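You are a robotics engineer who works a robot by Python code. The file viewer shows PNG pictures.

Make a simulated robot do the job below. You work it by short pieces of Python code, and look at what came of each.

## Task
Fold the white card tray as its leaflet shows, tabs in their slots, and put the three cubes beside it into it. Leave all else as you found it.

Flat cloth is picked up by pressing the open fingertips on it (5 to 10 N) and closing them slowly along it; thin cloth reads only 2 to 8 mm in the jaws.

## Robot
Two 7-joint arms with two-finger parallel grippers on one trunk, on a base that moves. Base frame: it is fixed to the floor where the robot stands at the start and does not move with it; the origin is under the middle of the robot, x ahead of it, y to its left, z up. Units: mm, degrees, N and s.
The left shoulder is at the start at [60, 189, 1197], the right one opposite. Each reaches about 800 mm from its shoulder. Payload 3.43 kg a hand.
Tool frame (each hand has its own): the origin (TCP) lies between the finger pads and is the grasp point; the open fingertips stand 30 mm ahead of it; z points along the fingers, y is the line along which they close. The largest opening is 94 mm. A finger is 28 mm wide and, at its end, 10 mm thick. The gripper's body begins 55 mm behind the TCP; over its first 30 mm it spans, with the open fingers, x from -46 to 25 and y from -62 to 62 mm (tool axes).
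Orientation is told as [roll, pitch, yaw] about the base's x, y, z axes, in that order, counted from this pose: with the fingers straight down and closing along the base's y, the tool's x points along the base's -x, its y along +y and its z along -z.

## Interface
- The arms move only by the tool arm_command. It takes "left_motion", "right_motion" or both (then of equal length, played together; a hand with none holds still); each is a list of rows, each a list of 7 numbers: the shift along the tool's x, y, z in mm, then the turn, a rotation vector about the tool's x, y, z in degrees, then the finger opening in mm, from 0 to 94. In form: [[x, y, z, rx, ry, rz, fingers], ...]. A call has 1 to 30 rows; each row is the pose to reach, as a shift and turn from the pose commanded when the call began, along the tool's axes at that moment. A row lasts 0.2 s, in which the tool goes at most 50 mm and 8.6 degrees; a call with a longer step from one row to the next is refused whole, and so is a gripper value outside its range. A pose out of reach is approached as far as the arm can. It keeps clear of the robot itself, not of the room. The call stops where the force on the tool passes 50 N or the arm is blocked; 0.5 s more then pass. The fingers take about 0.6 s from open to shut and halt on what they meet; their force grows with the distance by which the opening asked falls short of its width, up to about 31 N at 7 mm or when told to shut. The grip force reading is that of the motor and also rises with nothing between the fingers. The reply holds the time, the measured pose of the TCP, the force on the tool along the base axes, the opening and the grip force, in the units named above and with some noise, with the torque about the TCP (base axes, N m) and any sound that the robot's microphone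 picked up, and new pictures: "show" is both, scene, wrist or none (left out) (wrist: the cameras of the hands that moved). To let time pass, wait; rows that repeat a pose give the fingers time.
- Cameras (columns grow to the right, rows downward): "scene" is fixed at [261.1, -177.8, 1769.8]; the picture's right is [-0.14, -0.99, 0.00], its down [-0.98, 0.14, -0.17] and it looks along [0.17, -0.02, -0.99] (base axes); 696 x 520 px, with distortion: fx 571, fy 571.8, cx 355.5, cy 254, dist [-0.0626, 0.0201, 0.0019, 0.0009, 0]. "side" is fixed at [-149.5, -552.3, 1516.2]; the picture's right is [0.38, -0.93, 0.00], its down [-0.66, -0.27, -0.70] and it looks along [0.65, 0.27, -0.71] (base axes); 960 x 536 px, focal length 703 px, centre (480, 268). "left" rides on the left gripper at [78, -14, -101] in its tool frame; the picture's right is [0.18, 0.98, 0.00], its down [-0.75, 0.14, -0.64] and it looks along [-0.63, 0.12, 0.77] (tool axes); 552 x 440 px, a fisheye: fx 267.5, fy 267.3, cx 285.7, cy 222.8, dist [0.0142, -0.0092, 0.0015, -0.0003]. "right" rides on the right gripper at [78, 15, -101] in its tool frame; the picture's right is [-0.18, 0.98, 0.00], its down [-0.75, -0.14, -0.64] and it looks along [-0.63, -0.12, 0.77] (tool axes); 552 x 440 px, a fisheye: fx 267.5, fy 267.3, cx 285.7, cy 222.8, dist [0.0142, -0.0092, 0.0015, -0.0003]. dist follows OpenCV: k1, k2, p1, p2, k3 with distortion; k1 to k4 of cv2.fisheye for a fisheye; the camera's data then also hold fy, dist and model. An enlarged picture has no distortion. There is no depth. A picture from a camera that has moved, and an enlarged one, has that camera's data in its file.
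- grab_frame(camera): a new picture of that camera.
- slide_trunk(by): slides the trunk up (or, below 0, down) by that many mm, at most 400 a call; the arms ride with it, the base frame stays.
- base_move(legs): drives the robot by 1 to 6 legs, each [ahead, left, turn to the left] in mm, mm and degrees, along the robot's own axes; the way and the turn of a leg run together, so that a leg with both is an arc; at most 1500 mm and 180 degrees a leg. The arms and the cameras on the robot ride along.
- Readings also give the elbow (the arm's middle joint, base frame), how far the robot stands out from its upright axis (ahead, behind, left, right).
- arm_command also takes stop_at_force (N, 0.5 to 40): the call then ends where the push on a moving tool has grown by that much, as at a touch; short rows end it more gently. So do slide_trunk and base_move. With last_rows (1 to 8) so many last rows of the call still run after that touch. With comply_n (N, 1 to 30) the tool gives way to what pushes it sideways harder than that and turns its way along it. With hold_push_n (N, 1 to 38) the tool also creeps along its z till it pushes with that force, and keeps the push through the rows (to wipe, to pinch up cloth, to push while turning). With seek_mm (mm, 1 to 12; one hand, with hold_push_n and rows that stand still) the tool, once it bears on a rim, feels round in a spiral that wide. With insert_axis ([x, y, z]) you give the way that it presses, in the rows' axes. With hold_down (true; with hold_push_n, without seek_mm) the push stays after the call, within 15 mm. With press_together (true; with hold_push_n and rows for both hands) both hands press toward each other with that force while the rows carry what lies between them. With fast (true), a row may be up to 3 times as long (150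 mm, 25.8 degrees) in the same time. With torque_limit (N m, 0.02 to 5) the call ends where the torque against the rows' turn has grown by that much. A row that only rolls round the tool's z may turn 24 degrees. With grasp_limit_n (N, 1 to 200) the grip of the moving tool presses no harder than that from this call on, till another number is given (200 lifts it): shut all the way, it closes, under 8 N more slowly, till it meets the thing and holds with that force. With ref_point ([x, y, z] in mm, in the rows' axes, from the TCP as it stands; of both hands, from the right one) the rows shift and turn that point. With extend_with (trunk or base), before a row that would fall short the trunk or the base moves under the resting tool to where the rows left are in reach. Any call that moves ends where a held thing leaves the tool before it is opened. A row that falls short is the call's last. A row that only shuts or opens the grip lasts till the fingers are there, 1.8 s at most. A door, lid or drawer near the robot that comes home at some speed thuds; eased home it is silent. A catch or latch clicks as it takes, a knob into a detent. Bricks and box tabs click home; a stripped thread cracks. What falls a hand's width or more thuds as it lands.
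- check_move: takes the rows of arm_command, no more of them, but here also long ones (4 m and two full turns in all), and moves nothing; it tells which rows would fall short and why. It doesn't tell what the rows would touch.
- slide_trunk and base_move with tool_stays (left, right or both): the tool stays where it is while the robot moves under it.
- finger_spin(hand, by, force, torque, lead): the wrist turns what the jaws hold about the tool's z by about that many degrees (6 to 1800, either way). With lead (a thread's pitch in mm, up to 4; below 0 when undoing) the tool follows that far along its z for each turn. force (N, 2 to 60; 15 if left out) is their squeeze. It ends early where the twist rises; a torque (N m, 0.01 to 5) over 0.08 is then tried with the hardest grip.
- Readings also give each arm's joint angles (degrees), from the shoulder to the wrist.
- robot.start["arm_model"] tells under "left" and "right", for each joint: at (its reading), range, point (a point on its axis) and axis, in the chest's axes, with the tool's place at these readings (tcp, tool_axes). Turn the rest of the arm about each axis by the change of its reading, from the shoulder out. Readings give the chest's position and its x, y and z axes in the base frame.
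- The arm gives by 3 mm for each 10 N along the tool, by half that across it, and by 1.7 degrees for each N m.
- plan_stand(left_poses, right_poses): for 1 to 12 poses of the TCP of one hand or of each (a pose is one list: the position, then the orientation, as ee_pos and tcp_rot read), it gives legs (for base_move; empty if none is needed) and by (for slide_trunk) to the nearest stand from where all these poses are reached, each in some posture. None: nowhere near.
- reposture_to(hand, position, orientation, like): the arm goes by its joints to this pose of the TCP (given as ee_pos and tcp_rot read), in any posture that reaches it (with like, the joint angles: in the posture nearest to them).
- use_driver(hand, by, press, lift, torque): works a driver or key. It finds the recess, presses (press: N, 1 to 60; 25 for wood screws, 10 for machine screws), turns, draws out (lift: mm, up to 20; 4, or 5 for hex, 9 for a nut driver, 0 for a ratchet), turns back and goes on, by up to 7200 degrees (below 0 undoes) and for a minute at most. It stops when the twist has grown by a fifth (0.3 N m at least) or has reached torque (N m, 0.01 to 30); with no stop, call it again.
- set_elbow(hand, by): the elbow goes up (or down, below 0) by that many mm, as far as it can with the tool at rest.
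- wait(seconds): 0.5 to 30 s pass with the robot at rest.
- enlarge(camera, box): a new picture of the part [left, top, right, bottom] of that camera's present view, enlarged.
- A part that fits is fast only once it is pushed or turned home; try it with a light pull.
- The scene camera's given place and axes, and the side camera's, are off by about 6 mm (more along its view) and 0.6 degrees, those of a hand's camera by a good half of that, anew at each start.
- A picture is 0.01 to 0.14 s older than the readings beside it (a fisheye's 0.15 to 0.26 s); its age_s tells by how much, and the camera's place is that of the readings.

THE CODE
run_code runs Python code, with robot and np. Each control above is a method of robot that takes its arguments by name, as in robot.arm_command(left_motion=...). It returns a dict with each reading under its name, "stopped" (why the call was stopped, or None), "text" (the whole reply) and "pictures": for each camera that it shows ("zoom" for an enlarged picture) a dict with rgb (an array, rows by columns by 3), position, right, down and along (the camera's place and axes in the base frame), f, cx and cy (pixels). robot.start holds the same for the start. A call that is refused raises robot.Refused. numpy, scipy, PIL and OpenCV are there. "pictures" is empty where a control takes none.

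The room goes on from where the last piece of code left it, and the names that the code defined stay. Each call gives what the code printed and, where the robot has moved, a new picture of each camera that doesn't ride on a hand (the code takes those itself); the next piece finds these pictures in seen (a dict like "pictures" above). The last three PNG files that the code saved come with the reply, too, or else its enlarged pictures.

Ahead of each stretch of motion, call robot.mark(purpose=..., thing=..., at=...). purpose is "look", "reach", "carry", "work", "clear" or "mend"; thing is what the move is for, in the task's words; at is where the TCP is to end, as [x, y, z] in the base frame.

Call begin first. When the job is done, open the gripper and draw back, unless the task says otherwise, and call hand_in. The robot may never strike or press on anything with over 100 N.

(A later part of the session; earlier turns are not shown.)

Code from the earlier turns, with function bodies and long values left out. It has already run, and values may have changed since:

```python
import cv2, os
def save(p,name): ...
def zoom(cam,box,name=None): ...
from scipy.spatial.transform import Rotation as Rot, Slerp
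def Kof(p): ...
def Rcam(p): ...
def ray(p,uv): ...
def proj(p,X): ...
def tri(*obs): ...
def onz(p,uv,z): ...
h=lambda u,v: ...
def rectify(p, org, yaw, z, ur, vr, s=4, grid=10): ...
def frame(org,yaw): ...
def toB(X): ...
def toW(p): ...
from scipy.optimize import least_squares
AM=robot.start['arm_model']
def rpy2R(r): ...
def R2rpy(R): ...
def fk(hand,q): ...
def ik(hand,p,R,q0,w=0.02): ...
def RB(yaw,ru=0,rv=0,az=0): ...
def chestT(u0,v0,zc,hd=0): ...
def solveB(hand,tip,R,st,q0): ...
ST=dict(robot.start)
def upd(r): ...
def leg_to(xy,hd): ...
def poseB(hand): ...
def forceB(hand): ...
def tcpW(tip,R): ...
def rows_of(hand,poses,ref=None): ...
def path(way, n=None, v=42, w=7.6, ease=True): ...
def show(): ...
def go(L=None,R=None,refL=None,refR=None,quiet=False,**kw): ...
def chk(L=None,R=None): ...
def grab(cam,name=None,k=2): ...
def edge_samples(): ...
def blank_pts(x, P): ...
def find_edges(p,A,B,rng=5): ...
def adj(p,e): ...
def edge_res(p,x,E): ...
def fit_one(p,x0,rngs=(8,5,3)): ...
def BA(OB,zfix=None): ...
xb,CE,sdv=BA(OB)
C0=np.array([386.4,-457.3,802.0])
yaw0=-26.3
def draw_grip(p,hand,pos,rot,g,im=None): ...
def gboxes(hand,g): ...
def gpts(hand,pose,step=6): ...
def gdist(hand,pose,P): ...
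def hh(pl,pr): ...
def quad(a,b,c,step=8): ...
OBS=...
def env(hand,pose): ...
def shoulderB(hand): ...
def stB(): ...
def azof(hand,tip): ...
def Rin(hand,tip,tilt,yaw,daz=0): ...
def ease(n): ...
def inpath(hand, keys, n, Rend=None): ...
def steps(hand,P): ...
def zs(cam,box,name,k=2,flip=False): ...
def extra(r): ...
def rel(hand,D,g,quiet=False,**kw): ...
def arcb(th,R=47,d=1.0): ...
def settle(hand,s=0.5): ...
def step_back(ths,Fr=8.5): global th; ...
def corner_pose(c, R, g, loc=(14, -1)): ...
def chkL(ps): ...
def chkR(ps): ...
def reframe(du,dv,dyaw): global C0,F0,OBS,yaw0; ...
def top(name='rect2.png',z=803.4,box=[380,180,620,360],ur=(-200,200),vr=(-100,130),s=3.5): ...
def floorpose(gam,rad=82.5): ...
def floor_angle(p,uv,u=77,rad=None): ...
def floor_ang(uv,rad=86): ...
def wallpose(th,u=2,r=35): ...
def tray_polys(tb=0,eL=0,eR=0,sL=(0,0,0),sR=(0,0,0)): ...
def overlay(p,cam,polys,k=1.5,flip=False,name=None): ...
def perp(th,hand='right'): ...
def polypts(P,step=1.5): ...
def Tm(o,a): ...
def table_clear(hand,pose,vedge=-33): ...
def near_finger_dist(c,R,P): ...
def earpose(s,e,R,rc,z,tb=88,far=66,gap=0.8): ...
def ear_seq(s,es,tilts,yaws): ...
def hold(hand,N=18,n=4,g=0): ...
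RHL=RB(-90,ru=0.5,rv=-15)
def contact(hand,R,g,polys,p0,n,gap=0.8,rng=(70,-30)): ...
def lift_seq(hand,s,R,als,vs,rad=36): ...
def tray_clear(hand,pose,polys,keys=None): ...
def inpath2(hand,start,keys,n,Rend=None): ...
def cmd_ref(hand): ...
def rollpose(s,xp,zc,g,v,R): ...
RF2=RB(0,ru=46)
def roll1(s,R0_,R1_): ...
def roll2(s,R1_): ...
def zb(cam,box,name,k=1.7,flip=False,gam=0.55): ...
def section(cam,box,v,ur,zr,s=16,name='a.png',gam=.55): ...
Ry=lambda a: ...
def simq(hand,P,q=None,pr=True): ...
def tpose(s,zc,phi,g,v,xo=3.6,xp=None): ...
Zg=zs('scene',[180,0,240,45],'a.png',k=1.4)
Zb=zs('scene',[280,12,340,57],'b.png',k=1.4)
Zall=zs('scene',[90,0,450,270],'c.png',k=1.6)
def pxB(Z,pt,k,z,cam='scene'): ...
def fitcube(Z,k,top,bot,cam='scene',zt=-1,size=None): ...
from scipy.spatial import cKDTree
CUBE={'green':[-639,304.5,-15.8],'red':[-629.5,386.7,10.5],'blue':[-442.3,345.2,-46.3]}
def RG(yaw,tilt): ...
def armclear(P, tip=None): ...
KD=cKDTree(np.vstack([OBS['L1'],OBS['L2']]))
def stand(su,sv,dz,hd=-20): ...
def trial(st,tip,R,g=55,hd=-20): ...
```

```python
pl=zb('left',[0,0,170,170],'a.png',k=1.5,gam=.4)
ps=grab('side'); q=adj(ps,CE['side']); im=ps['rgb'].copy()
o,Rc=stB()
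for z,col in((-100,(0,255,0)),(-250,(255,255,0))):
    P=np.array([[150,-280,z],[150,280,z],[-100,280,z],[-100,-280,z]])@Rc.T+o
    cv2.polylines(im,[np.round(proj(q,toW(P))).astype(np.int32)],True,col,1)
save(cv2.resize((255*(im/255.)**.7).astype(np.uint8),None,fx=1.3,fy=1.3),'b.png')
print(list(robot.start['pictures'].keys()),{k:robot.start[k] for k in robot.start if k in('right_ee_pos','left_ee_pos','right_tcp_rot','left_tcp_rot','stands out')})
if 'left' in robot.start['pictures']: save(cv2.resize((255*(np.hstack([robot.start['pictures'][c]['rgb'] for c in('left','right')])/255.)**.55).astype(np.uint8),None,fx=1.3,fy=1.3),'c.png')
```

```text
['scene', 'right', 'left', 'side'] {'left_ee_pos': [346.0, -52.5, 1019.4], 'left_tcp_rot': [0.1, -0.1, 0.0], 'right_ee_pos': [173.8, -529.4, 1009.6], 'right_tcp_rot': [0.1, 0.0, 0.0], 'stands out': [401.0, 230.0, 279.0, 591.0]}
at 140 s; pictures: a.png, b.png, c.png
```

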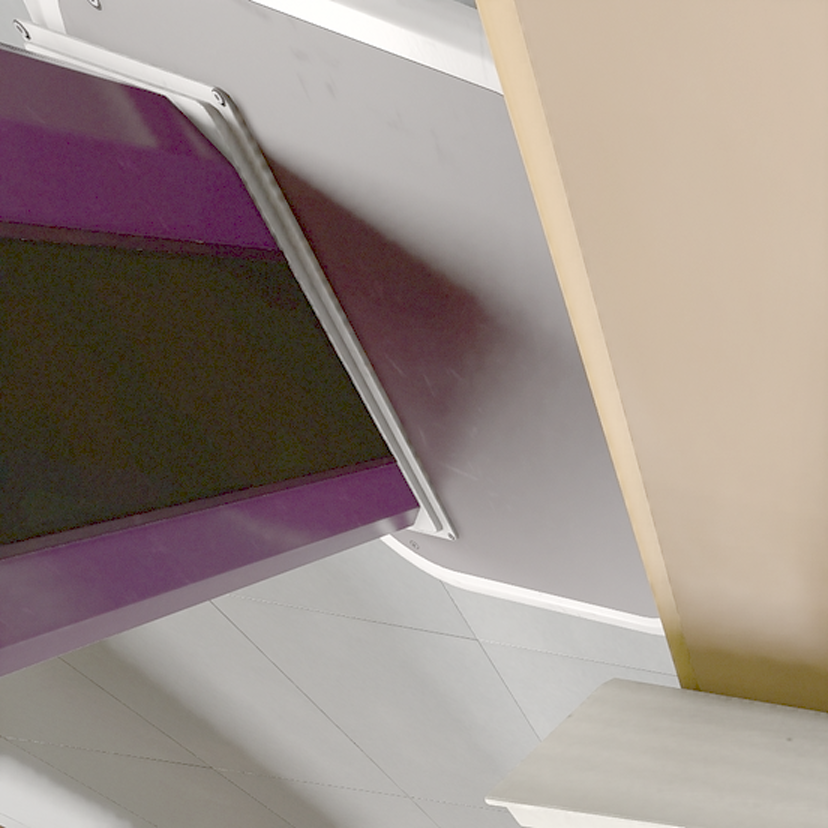

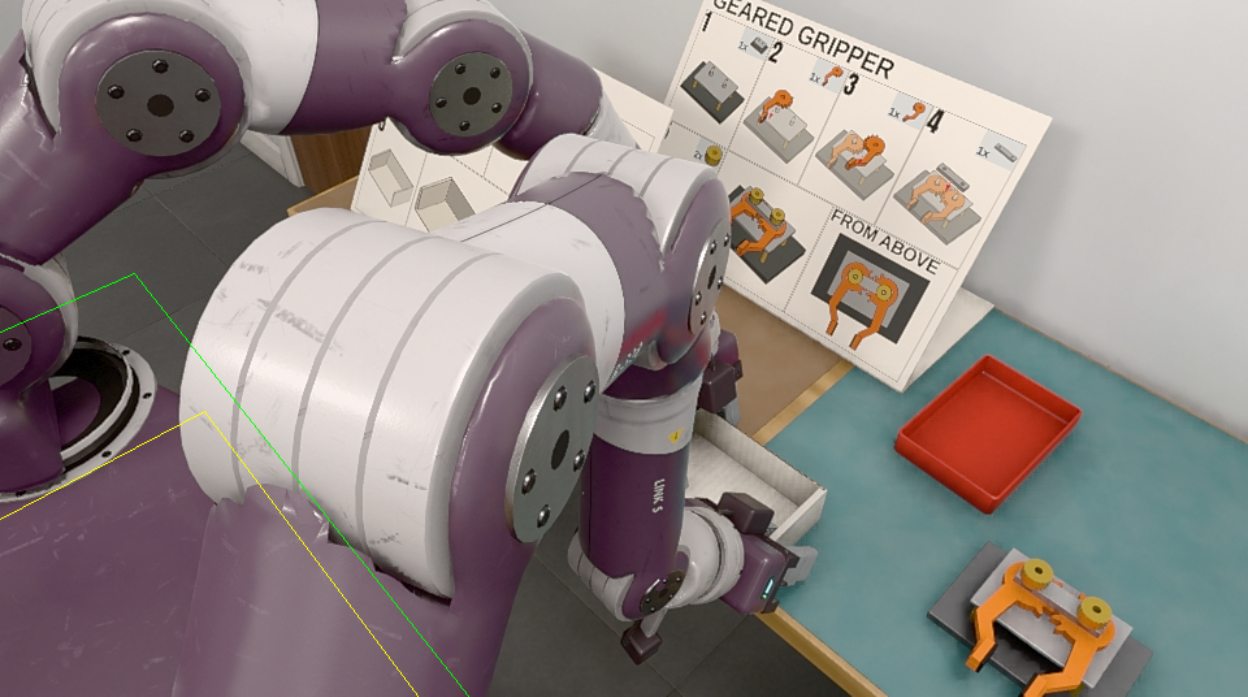

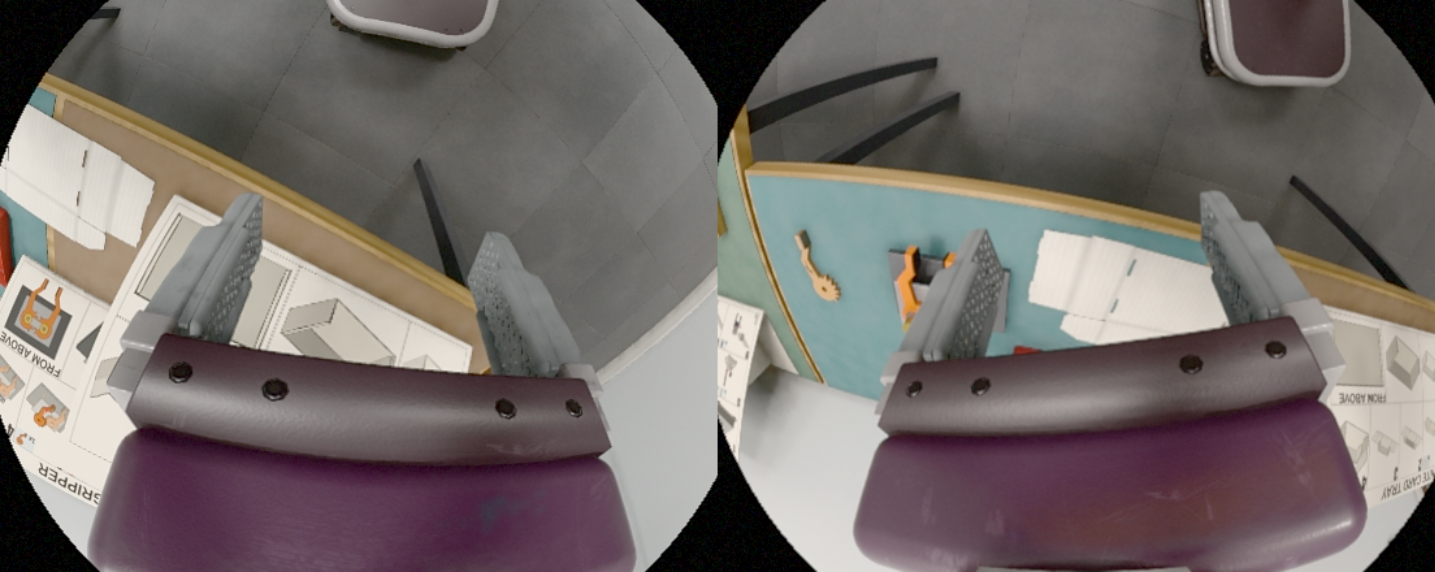

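```python
ps0=robot.start['pictures']['scene']; print('orig slots',[toB(onz(adj(ps0,CE['scene']),np.array(p)/1.6,803)).round() for p in[(750,352),(735,404),(884,396),(871,448)]])
RC=[(np.array([87,-4.5,27.5]),Ry(-8)@RF2,28),(np.array([81.5,-4.5,33]),Ry(-3)@RF2,28),(np.array([80,-8,52]),RF2,28),(np.array([80,-16,76]),RF2,28)]
robot.mark(purpose='clear',thing='right inner flap of the white card tray',at=tcpW(RC[-1][0],RF2))
r=go(R=RC,refR=cmd_ref('right'))
pr=zb('right',[190,10,420,240],'a.png',k=1.7,flip=True)
Zc=top('c.png',box=[480,220,600,340],ur=(-10,120),vr=(-70,80),s=6)
RP=RG(-90,15)
chk(L=[(np.array([-37,56.3,10]),RP,30),(np.array([-37,56.3+55,10]),RP,30),(np.array([-37,56.3+65,10]),RP,30),(np.array([-37,56.3+75,10]),RP,30)])
simq('left',[(np.array([-37,56.3+d,10]),RP,30) for d in(0,55,65,75)]);
```

```text
orig slots [array([-76.,  83.,   1.]), array([-78.,  22.,   1.]), array([78., 73.,  1.]), array([75., 13.,  1.])]
t 141.0 stopped: None ['stops so far: 1, the hardest at 51 N']
left tip [-36.4, 27.73, 3.99] z [0.253, -0.022, -0.967] y [0.024, 1.0, -0.017] g 62.5 gf 2.0 F [-1.1 -2.6 22. ] q [-11.2, 54.0, 39.0, 56.3, 28.8, 31.5, -101.8] elb [-133.  -128.9  446.1]
right tip [82.39, -15.18, 75.24] z [0.013, 0.712, -0.702] y [-1.0, 0.004, -0.015] g 28.8 gf 0.1 F [-0.3  0.9  0. ] q [-23.4, 26.9, 59.7, 95.1, 20.9, -47.0, -0.3] elb [  87.3 -209.2  513.8]
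every row is in reach
[-37.  56.  10.] [-10.  58.  34.  52.  26.  35. -98.] 0.0
[-37. 111.  10.] [ -9.  74.  21.  38.  20.  46. -92.] 0.0
[-37. 121.  10.] [ -9.  77.  18.  35.  20.  49. -91.] 0.0
[-37. 131.  10.] [ -9.  82.  14.  31.  19.  52. -90.] 0.0
at 141 s; pictures: scene, side, a.png, c.png
```

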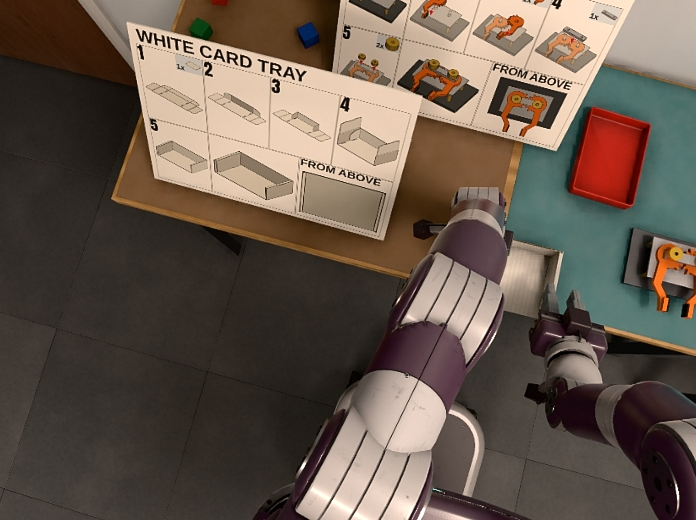

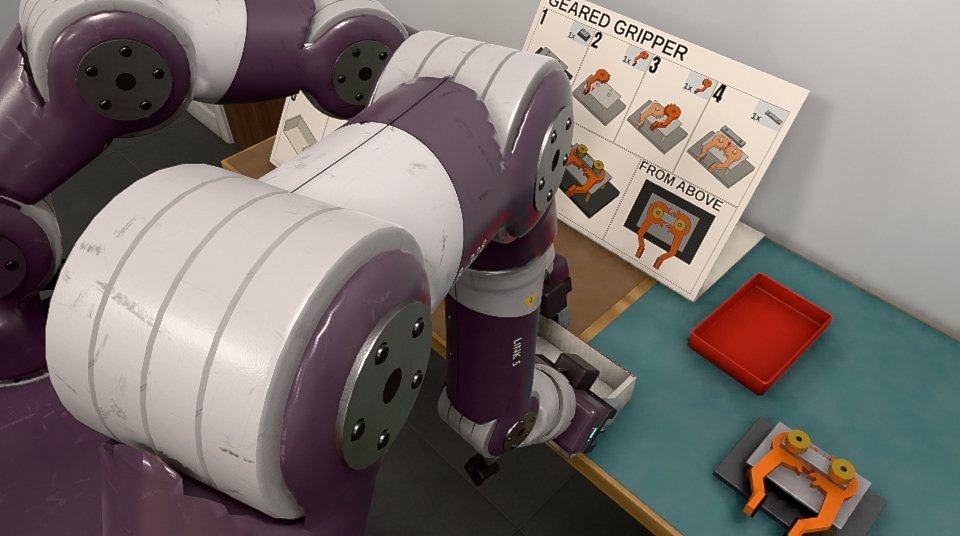

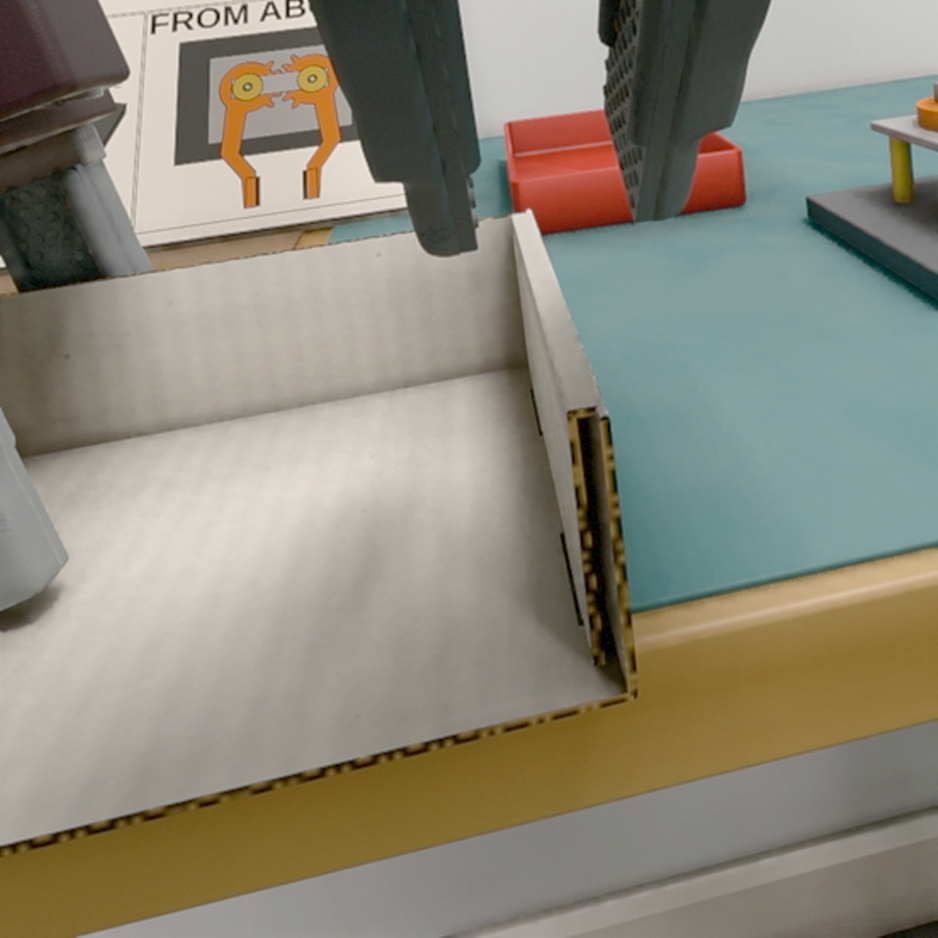

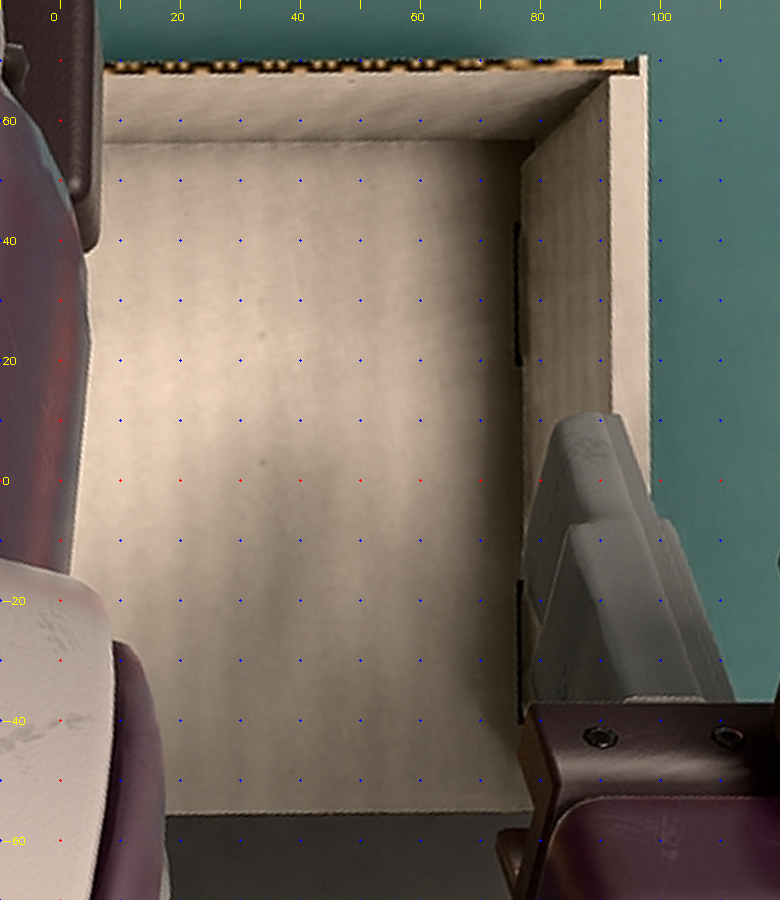

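```python
Rz=lambda a: Rot.from_euler('z',a,degrees=True).as_matrix()
sh=shoulderB('right'); t0,Rr0,_=poseB('right'); RS=[]
for s in ease(7):
    p=sh+Rz(-45*s)@(t0-sh); p[2]=t0[2]+(175-t0[2])*(1-(1-s)**2); RS.append((p,Rz(-45*s)@Rr0,28))
print([np.round(p[0]).tolist() for p in RS],steps('right',RS),[env('right',p)['kit'][0] for p in RS])
LP=[(np.array(p,float),RP,g) for p,g in[((-37,28.5,8),62),((-37,38,10),62),((-37,50,10),55),((-37,57,10),42),((-37,57.5,10),25),((-37,57.5,10),0),((-37,57.5,10),0)]]
if steps('right',RS)[0]>49:
    RS=[]
    for s in ease(8):
        p=sh+Rz(-45*s)@(t0-sh); p[2]=t0[2]+(175-t0[2])*(1-(1-s)**2); RS.append((p,Rz(-45*s)@Rr0,28))
    LP.insert(5,(LP[4][0],RP,13)); print(steps('right',RS))
robot.mark(purpose='reach',thing='back wall of the white card tray',at=tcpW(LP[-1][0],RP))
r=go(L=LP,R=RS,refL=cmd_ref('left'))
zs('side',[440,270,700,480],'a.png',k=1.3); grab('left','b.png')
```

```text
[[110.0, -10.0, 91.0], [164.0, -6.0, 119.0], [219.0, -10.0, 141.0], [273.0, -20.0, 158.0], [326.0, -37.0, 169.0], [375.0, -61.0, 174.0], [399.0, -76.0, 175.0]] (np.float64(59.2), np.float64(7.5)) [105, 76, 82, 95, 109, 124, 136]
(np.float64(51.1), np.float64(6.4))
Traceback (most recent call last):
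  File "code113", line 13, in <module>
    r=go(L=LP,R=RS,refL=cmd_ref('left'))
  File "code10", line 36, in go
    r=upd(robot.arm_command(**a,**kw))
          ~~~~~~~~~~~~~~~~~^^^^^^^^^^
Refused: row 2 steps farther than a row can; nothing moved
at 141 s; pictures: scene, side
```

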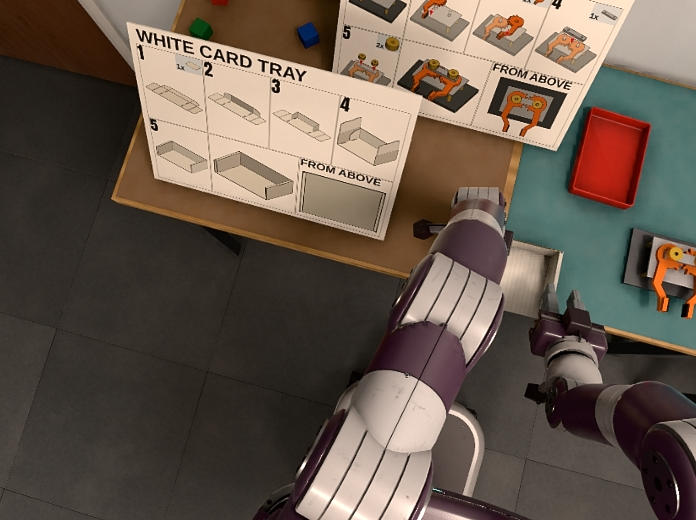

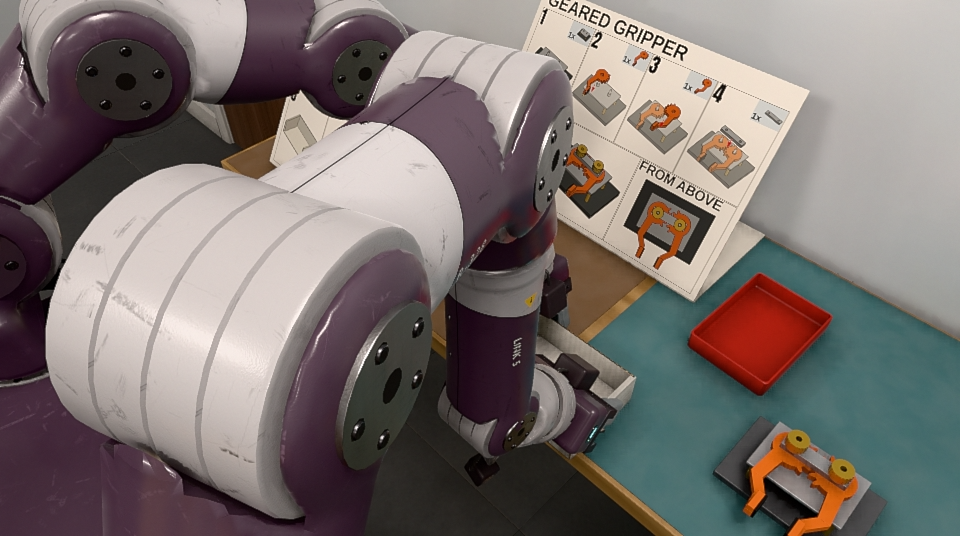

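```python
RS=[]
for s in ease(8):
    p=sh+Rz(-42*s)@(t0-sh); p[2]=t0[2]+(170-t0[2])*(1-(1-s)**2); RS.append((p,Rz(-42*s)@Rr0,28))
print(steps('right',RS),len(LP))
robot.mark(purpose='reach',thing='back wall of the white card tray',at=tcpW(LP[-1][0],RP))
r=go(L=LP,R=RS,refL=cmd_ref('left'))
zs('side',[440,270,700,480],'a.png',k=1.3); grab('left','b.png')
```

```text
(np.float64(47.9), np.float64(6.0)) 8
t 143.3 stopped: None ['stops so far: 1, the hardest at 51 N']
left tip [-36.42, 57.19, 10.31] z [0.269, 0.018, -0.963] y [0.0, 1.0, 0.018] g 5.7 gf 30.8 F [0.2 1.3 0.2] q [-10.1, 56.3, 36.5, 53.1, 28.6, 32.6, -101.0] elb [-141.6 -122.8  443.1]
right tip [379.11, -65.07, 168.66] z [0.485, 0.518, -0.705] y [-0.738, 0.675, -0.011] g 28.8 gf 0.1 F [ 0.3 -0.1  1.1] q [19.0, 9.1, 52.4, 110.2, 24.8, -37.7, -5.8] elb [ 237.8 -260.7  598.6]
at 143 s; pictures: scene, side, a.png, b.png
```

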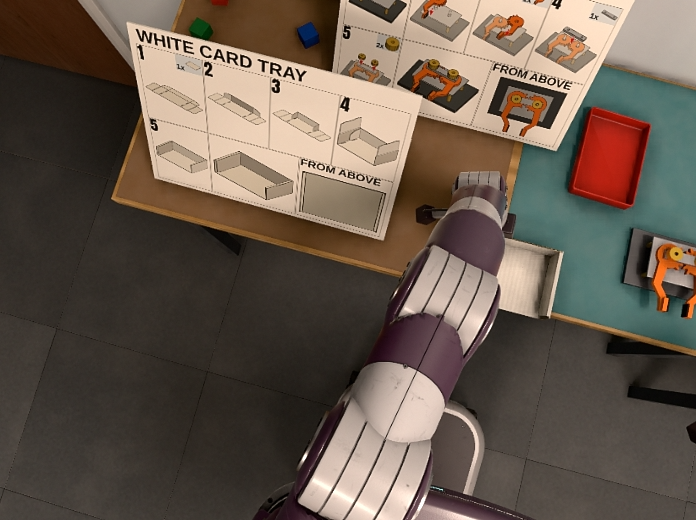

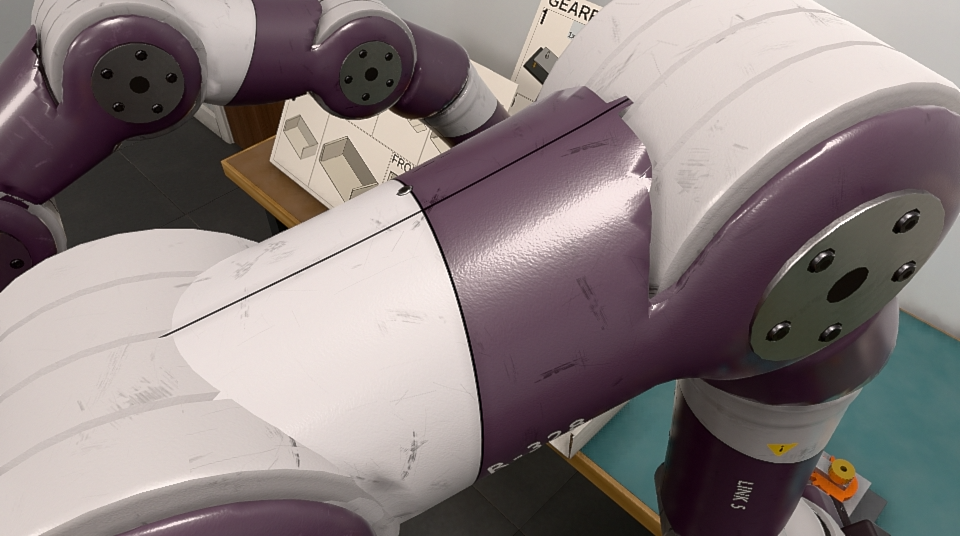

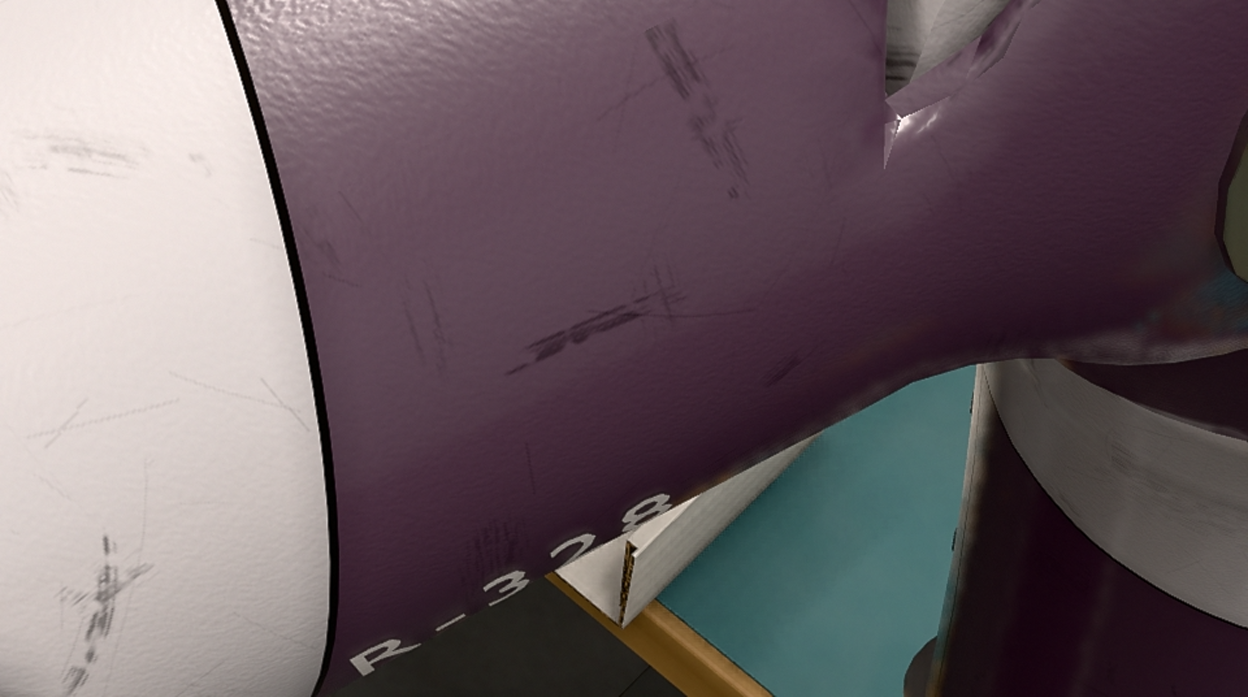

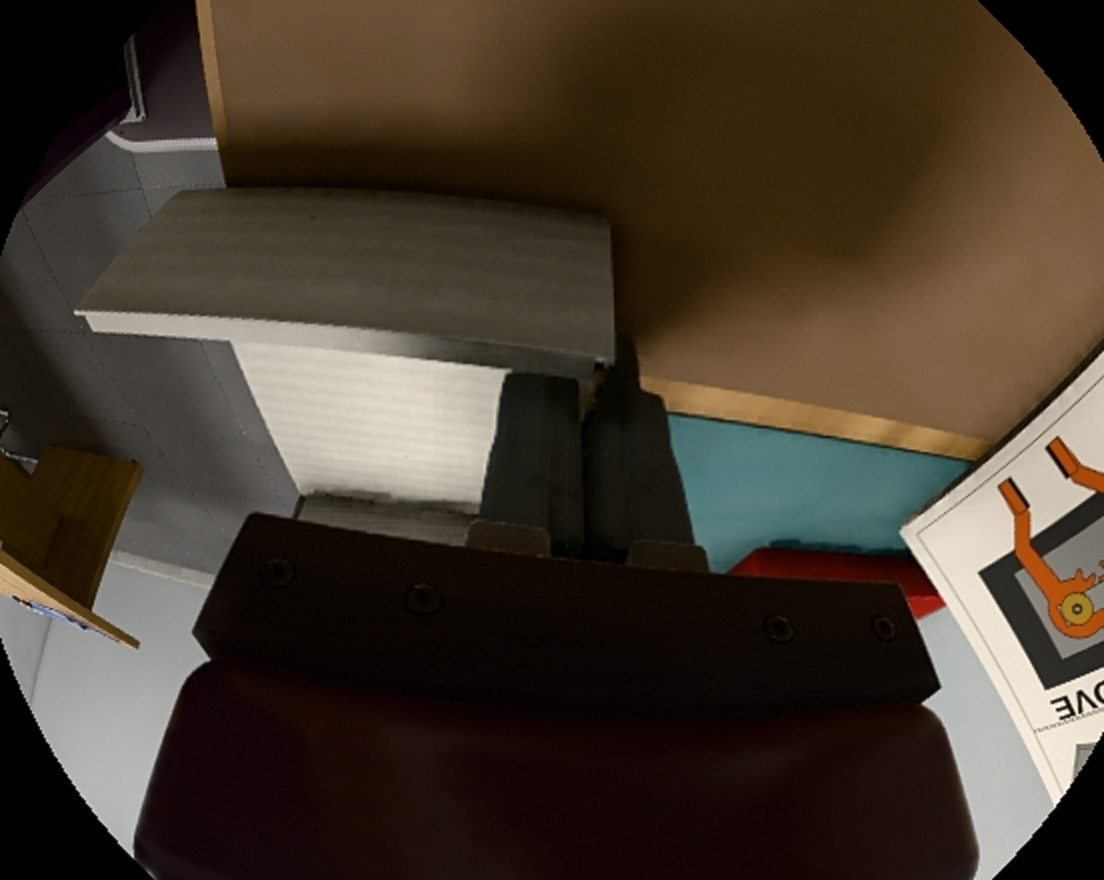

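```python
t0,Rl0,_=poseB('left')
robot.mark(purpose='carry',thing='white card tray (back fully onto the table)',at=tcpW(t0+[0,52,0],Rl0))
r=rel('left',[[0,52*s,0.3] for s in ease(6)],0)
print(r['stopped'])
Zc=top('c.png',box=[440,170,600,330],ur=(-100,120),vr=(-60,140),s=4.5)
sc=grab('scene')
print('table back edge',[toB(onz(adj(sc,CE['scene']),np.array(p,float),802)).round() for p in[(610,65),(690,86)]])
grab('left','b.png')
```

```text
t 145.3 left tip [-37.1 109.8  11.7] g 5.7 F [-0.   1.1  1.7] mean None T [-0.03, -0.1, 0.02] other F [ 0.6  0.3 -0.3] ['stops so far: 1, the hardest at 51 N']
None
table back edge [array([116., 443.,   0.]), array([271., 443.,   0.])]
at 145 s; pictures: scene, side, c.png, b.png
```

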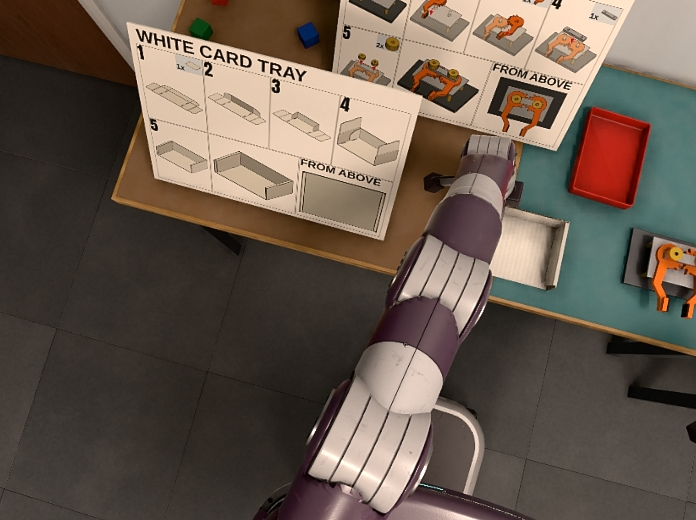

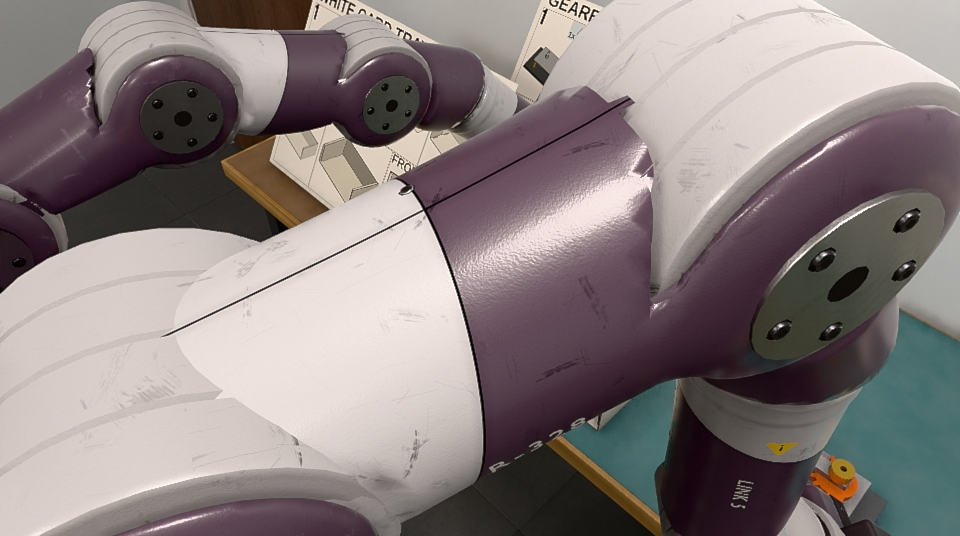

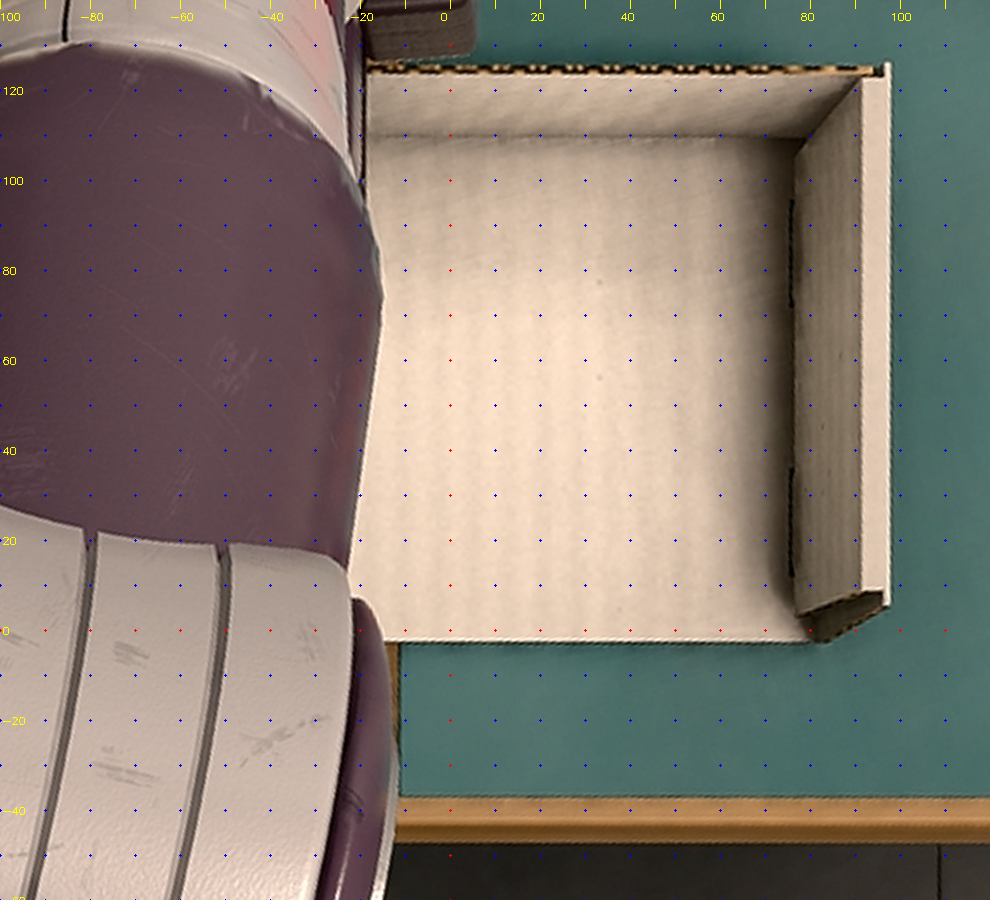

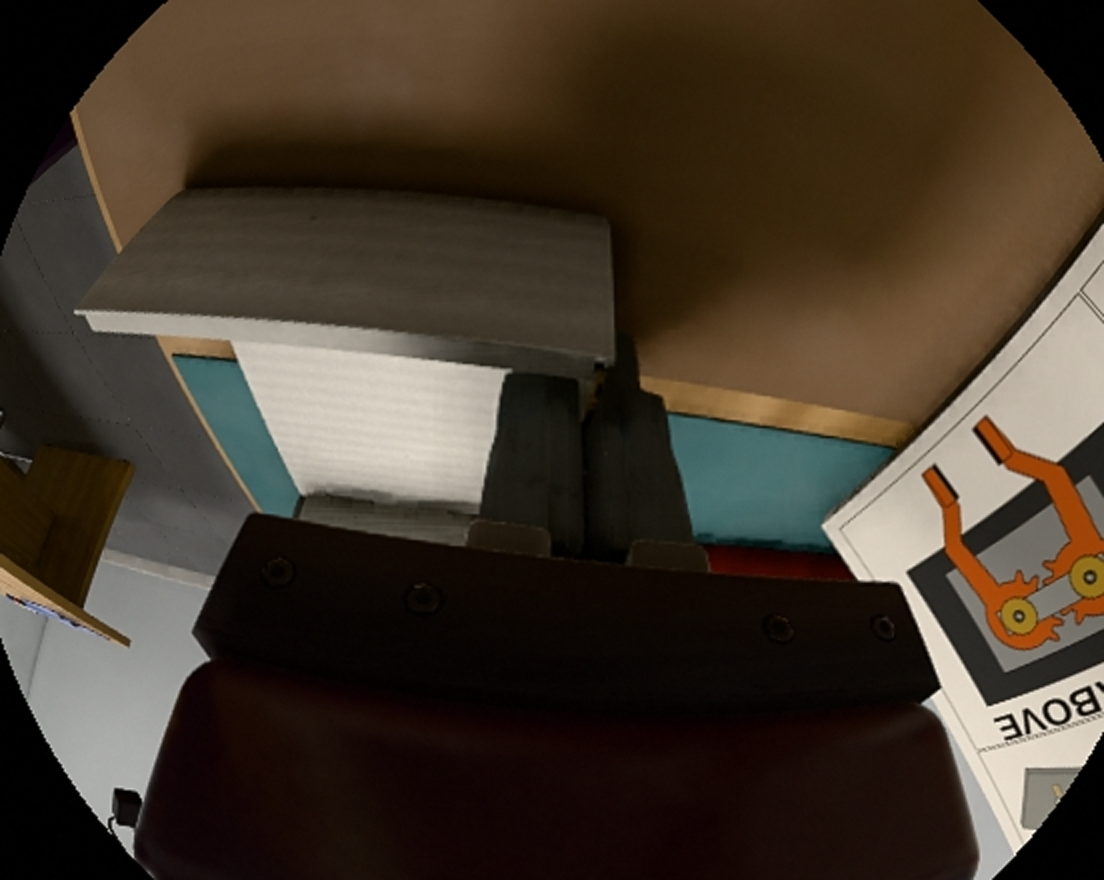

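```python
OBS['wall']=np.array([(u,445,z) for u in range(-850,-350,10) for z in range(0,700,10)],float)
KD=cKDTree(np.vstack([OBS['L1'],OBS['L2'],OBS['wall']]))
def trayP(v=53.5): return {k:P+[0,v,0] for k,P in tray_polys(87,90,90,(90,90,90),(90,90,90)).items()}
def review(P,st=None,q=None,hand='left',full=True):
    st=st or stB(); q=np.array(ST[hand+'_joint angles'] if q is None else q,float); out=[]
    for p in P:
        q,e1,e2,J=solveB(hand,p[0],p[1],st,q); e=env(hand,p)
        if full: print(np.round(p[0]).astype(int).tolist(),int(p[2]),np.round(q).astype(int).tolist(),round(e1+e2,1),'arm',armclear(J),{k:e[k] for k in('L1','L2','wall') if e[k][0]<90})
    return q
T0=poseB('left')
UP=[(T0[0],T0[1],30),(T0[0]+[0,1,4],T0[1],40),(T0[0]+[0,2,30],T0[1],40)]
UP+=path([UP[-1],(np.array([-32,108,70.]),RG(-88,15),45),(np.array([-50,50,160.]),RG(-68,15),55),(np.array([-160,-20,275.]),RG(-45,17),55),(np.array([-303,-47,330.]),RG(-29,20),55)],v=46,w=8)
print(steps('left',UP),len(UP)); q=review(UP); chk(L=UP)
stN=stand(-437,-100,0,-20); o0,Rc0=stB(); stN=(np.r_[stN[0][:2],o0[2]],stN[1])
def ride(p,st): M=st[1]@Rc0.T; return (st[0]+M@(p[0]-o0),M@p[1],p[2])
A=ride(UP[-1],stN); Rr=ride(poseB('right'),stN); print('after',A[0].round(),Rr[0].round(),env('right',Rr))
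c=CUBE['blue']; RBl=RG(c[2],20)
DN=path([A,(np.array([c[0]-14,c[1]-10,170.]),RBl,55),(np.array([c[0]-8,c[1]-8,60.]),RBl,52),(np.array([c[0]+2,c[1]+2,8.]),RBl,52)])
review(DN,stN,q);
leg=leg_to(toW(stN[0]),yaw0-20); print(leg)
```

```text
(np.float64(43.4), np.float64(7.5)) 15
[-37, 110, 12] 30 [-9, 70, 24, 41, 22, 43, -94] 0.0 arm 63 {'L1': (31, 'cam')}
[-37, 111, 16] 40 [-9, 69, 24, 41, 22, 43, -94] 0.0 arm 63 {'L1': (31, 'cam')}
[-37, 112, 42] 40 [-9, 65, 25, 44, 21, 44, -93] 0.0 arm 66 {'L1': (31, 'cam')}
[-33, 109, 63] 43 [-10, 61, 25, 46, 21, 45, -90] 0.0 arm 75 {'L1': (36, 'cam')}
[-34, 95, 100] 48 [-10, 51, 29, 55, 21, 42, -84] 0.0 arm 92 {'L1': (52, 'cam')}
[-42, 70, 134] 51 [-10, 39, 33, 66, 22, 37, -78] 0.0 arm 111 {'L1': (88, 'cam')}
[-52, 46, 166] 55 [-10, 29, 35, 75, 22, 34, -71] 0.0 arm 131 {}
[-72, 26, 199] 55 [-8, 19, 36, 83, 22, 33, -67] 0.0 arm 150 {}
[-98, 8, 228] 55 [-6, 11, 37, 90, 22, 32, -65] 0.0 arm 170 {}
[-129, -8, 254] 55 [-2, 5, 36, 96, 21, 33, -63] 0.0 arm 192 {}
[-163, -21, 277] 55 [4, -1, 35, 100, 21, 35, -61] 0.0 arm 216 {}
[-201, -31, 297] 55 [10, -5, 34, 103, 22, 37, -63] 0.0 arm 239 {}
[-240, -40, 313] 55 [17, -7, 33, 103, 22, 40, -65] 0.0 arm 259 {}
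[-282, -45, 325] 55 [24, -8, 32, 103, 23, 43, -68] 0.0 arm 274 {}
[-303, -47, 330] 55 [28, -7, 32, 102, 23, 44, -70] 0.0 arm 279 {}
every row is in reach
after [-423.  269.  331.] [224.  53. 170.] {'L1': (282, 'cam'), 'L2': (280, 'body'), 'red': (165, 'tip'), 'kit': (100, 'tip'), 'wall': (602, 'flange')}
[-429, 279, 316] 55 [29, -5, 33, 100, 24, 42, -72] 0.0 arm 160 {}
[-439, 298, 284] 55 [30, 1, 35, 96, 27, 39, -76] 0.0 arm 141 {}
[-448, 315, 251] 55 [31, 7, 37, 92, 29, 36, -80] 0.0 arm 124 {'L1': (73, 'cam'), 'L2': (82, 'tip')}
[-454, 328, 215] 55 [31, 12, 40, 88, 32, 33, -84] 0.0 arm 111 {'L1': (64, 'cam'), 'L2': (65, 'tip'), 'wall': (81, 'tip')}
[-456, 335, 178] 55 [32, 17, 43, 85, 36, 30, -88] 0.0 arm 104 {'L1': (61, 'cam'), 'L2': (54, 'tip'), 'wall': (74, 'tip')}
[-456, 336, 140] 54 [31, 21, 47, 81, 40, 26, -94] 0.0 arm 103 {'L1': (62, 'cam'), 'L2': (48, 'tip'), 'wall': (73, 'tip')}
[-454, 336, 101] 53 [31, 25, 51, 76, 46, 24, -99] 0.0 arm 91 {'L1': (79, 'cam'), 'L2': (48, 'tip'), 'wall': (73, 'tip')}
[-451, 337, 63] 52 [31, 30, 55, 70, 50, 22, -104] 0.0 arm 76 {'L1': (81, 'flange'), 'L2': (47, 'fing'), 'wall': (73, 'tip')}
[-445, 343, 26] 52 [30, 37, 56, 63, 54, 20, -106] 0.0 arm 67 {'L1': (80, 'flange'), 'L2': (42, 'body'), 'wall': (67, 'tip')}
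[-440, 347, 8] 52 [29, 41, 56, 60, 55, 20, -107] 0.0 arm 65 {'L1': (86, 'cam'), 'L2': (38, 'body'), 'wall': (63, 'tip')}
[196.85152783136854, 301.6104763097134, -16.9]
at 145 s; pictures: scene, side
```

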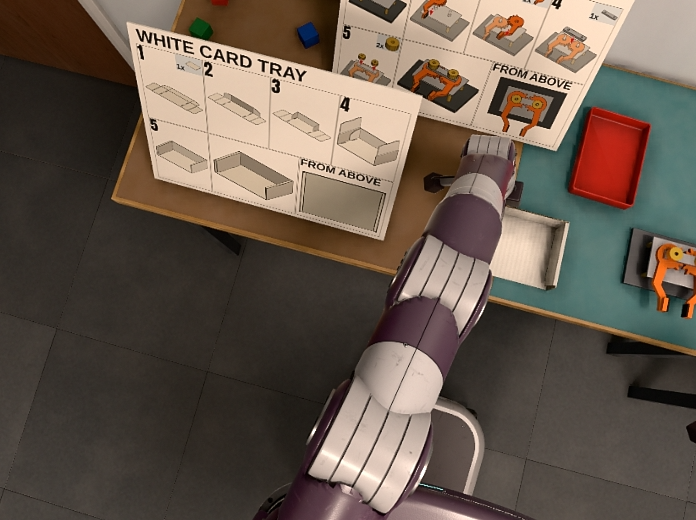

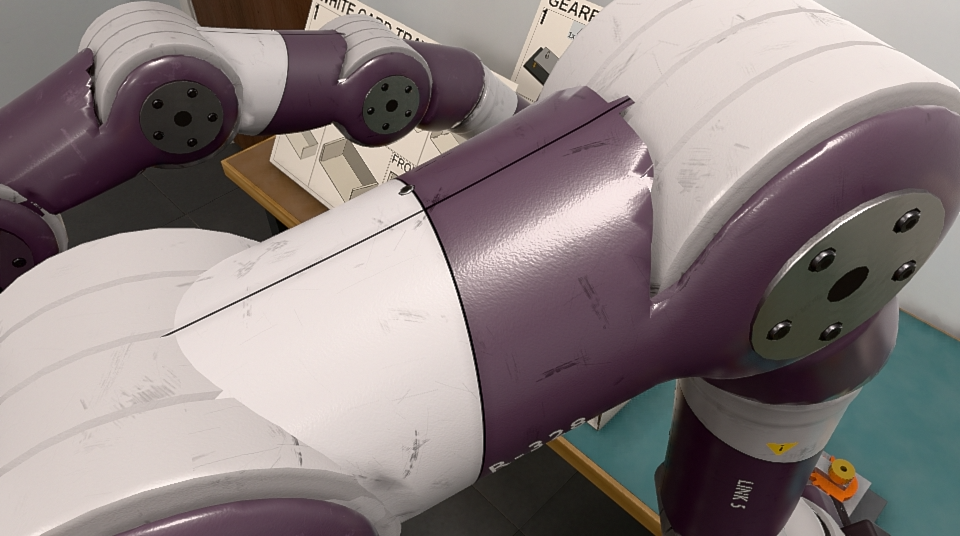

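```python
robot.mark(purpose='clear',thing='white card tray',at=tcpW(UP[-1][0],UP[-1][1]))
r=go(L=UP)
Zc=top('c.png',box=[440,170,600,330],ur=(-100,120),vr=(-60,140),s=4.5)
grab('left','b.png')
```

```text
t 149.2 stopped: None ['stops so far: 1, the hardest at 51 N']
left tip [-304.51, -47.68, 329.67] z [0.168, 0.294, -0.941] y [-0.873, 0.487, -0.003] g 55.4 gf 0.0 F [ 0.1  0.4 -0.3] q [28.1, -6.6, 31.6, 101.3, 23.4, 44.4, -69.6] elb [-240.6 -332.3  680.6]
right tip [378.67, -64.99, 168.86] z [0.486, 0.517, -0.705] y [-0.737, 0.676, -0.012] g 28.8 gf 0.1 F [-0.9  0.6  0.2] q [18.9, 9.3, 52.3, 110.0, 25.1, -37.6, -6.0] elb [ 234.9 -256.1  599.8]
at 149 s; pictures: scene, side, c.png, b.png
```

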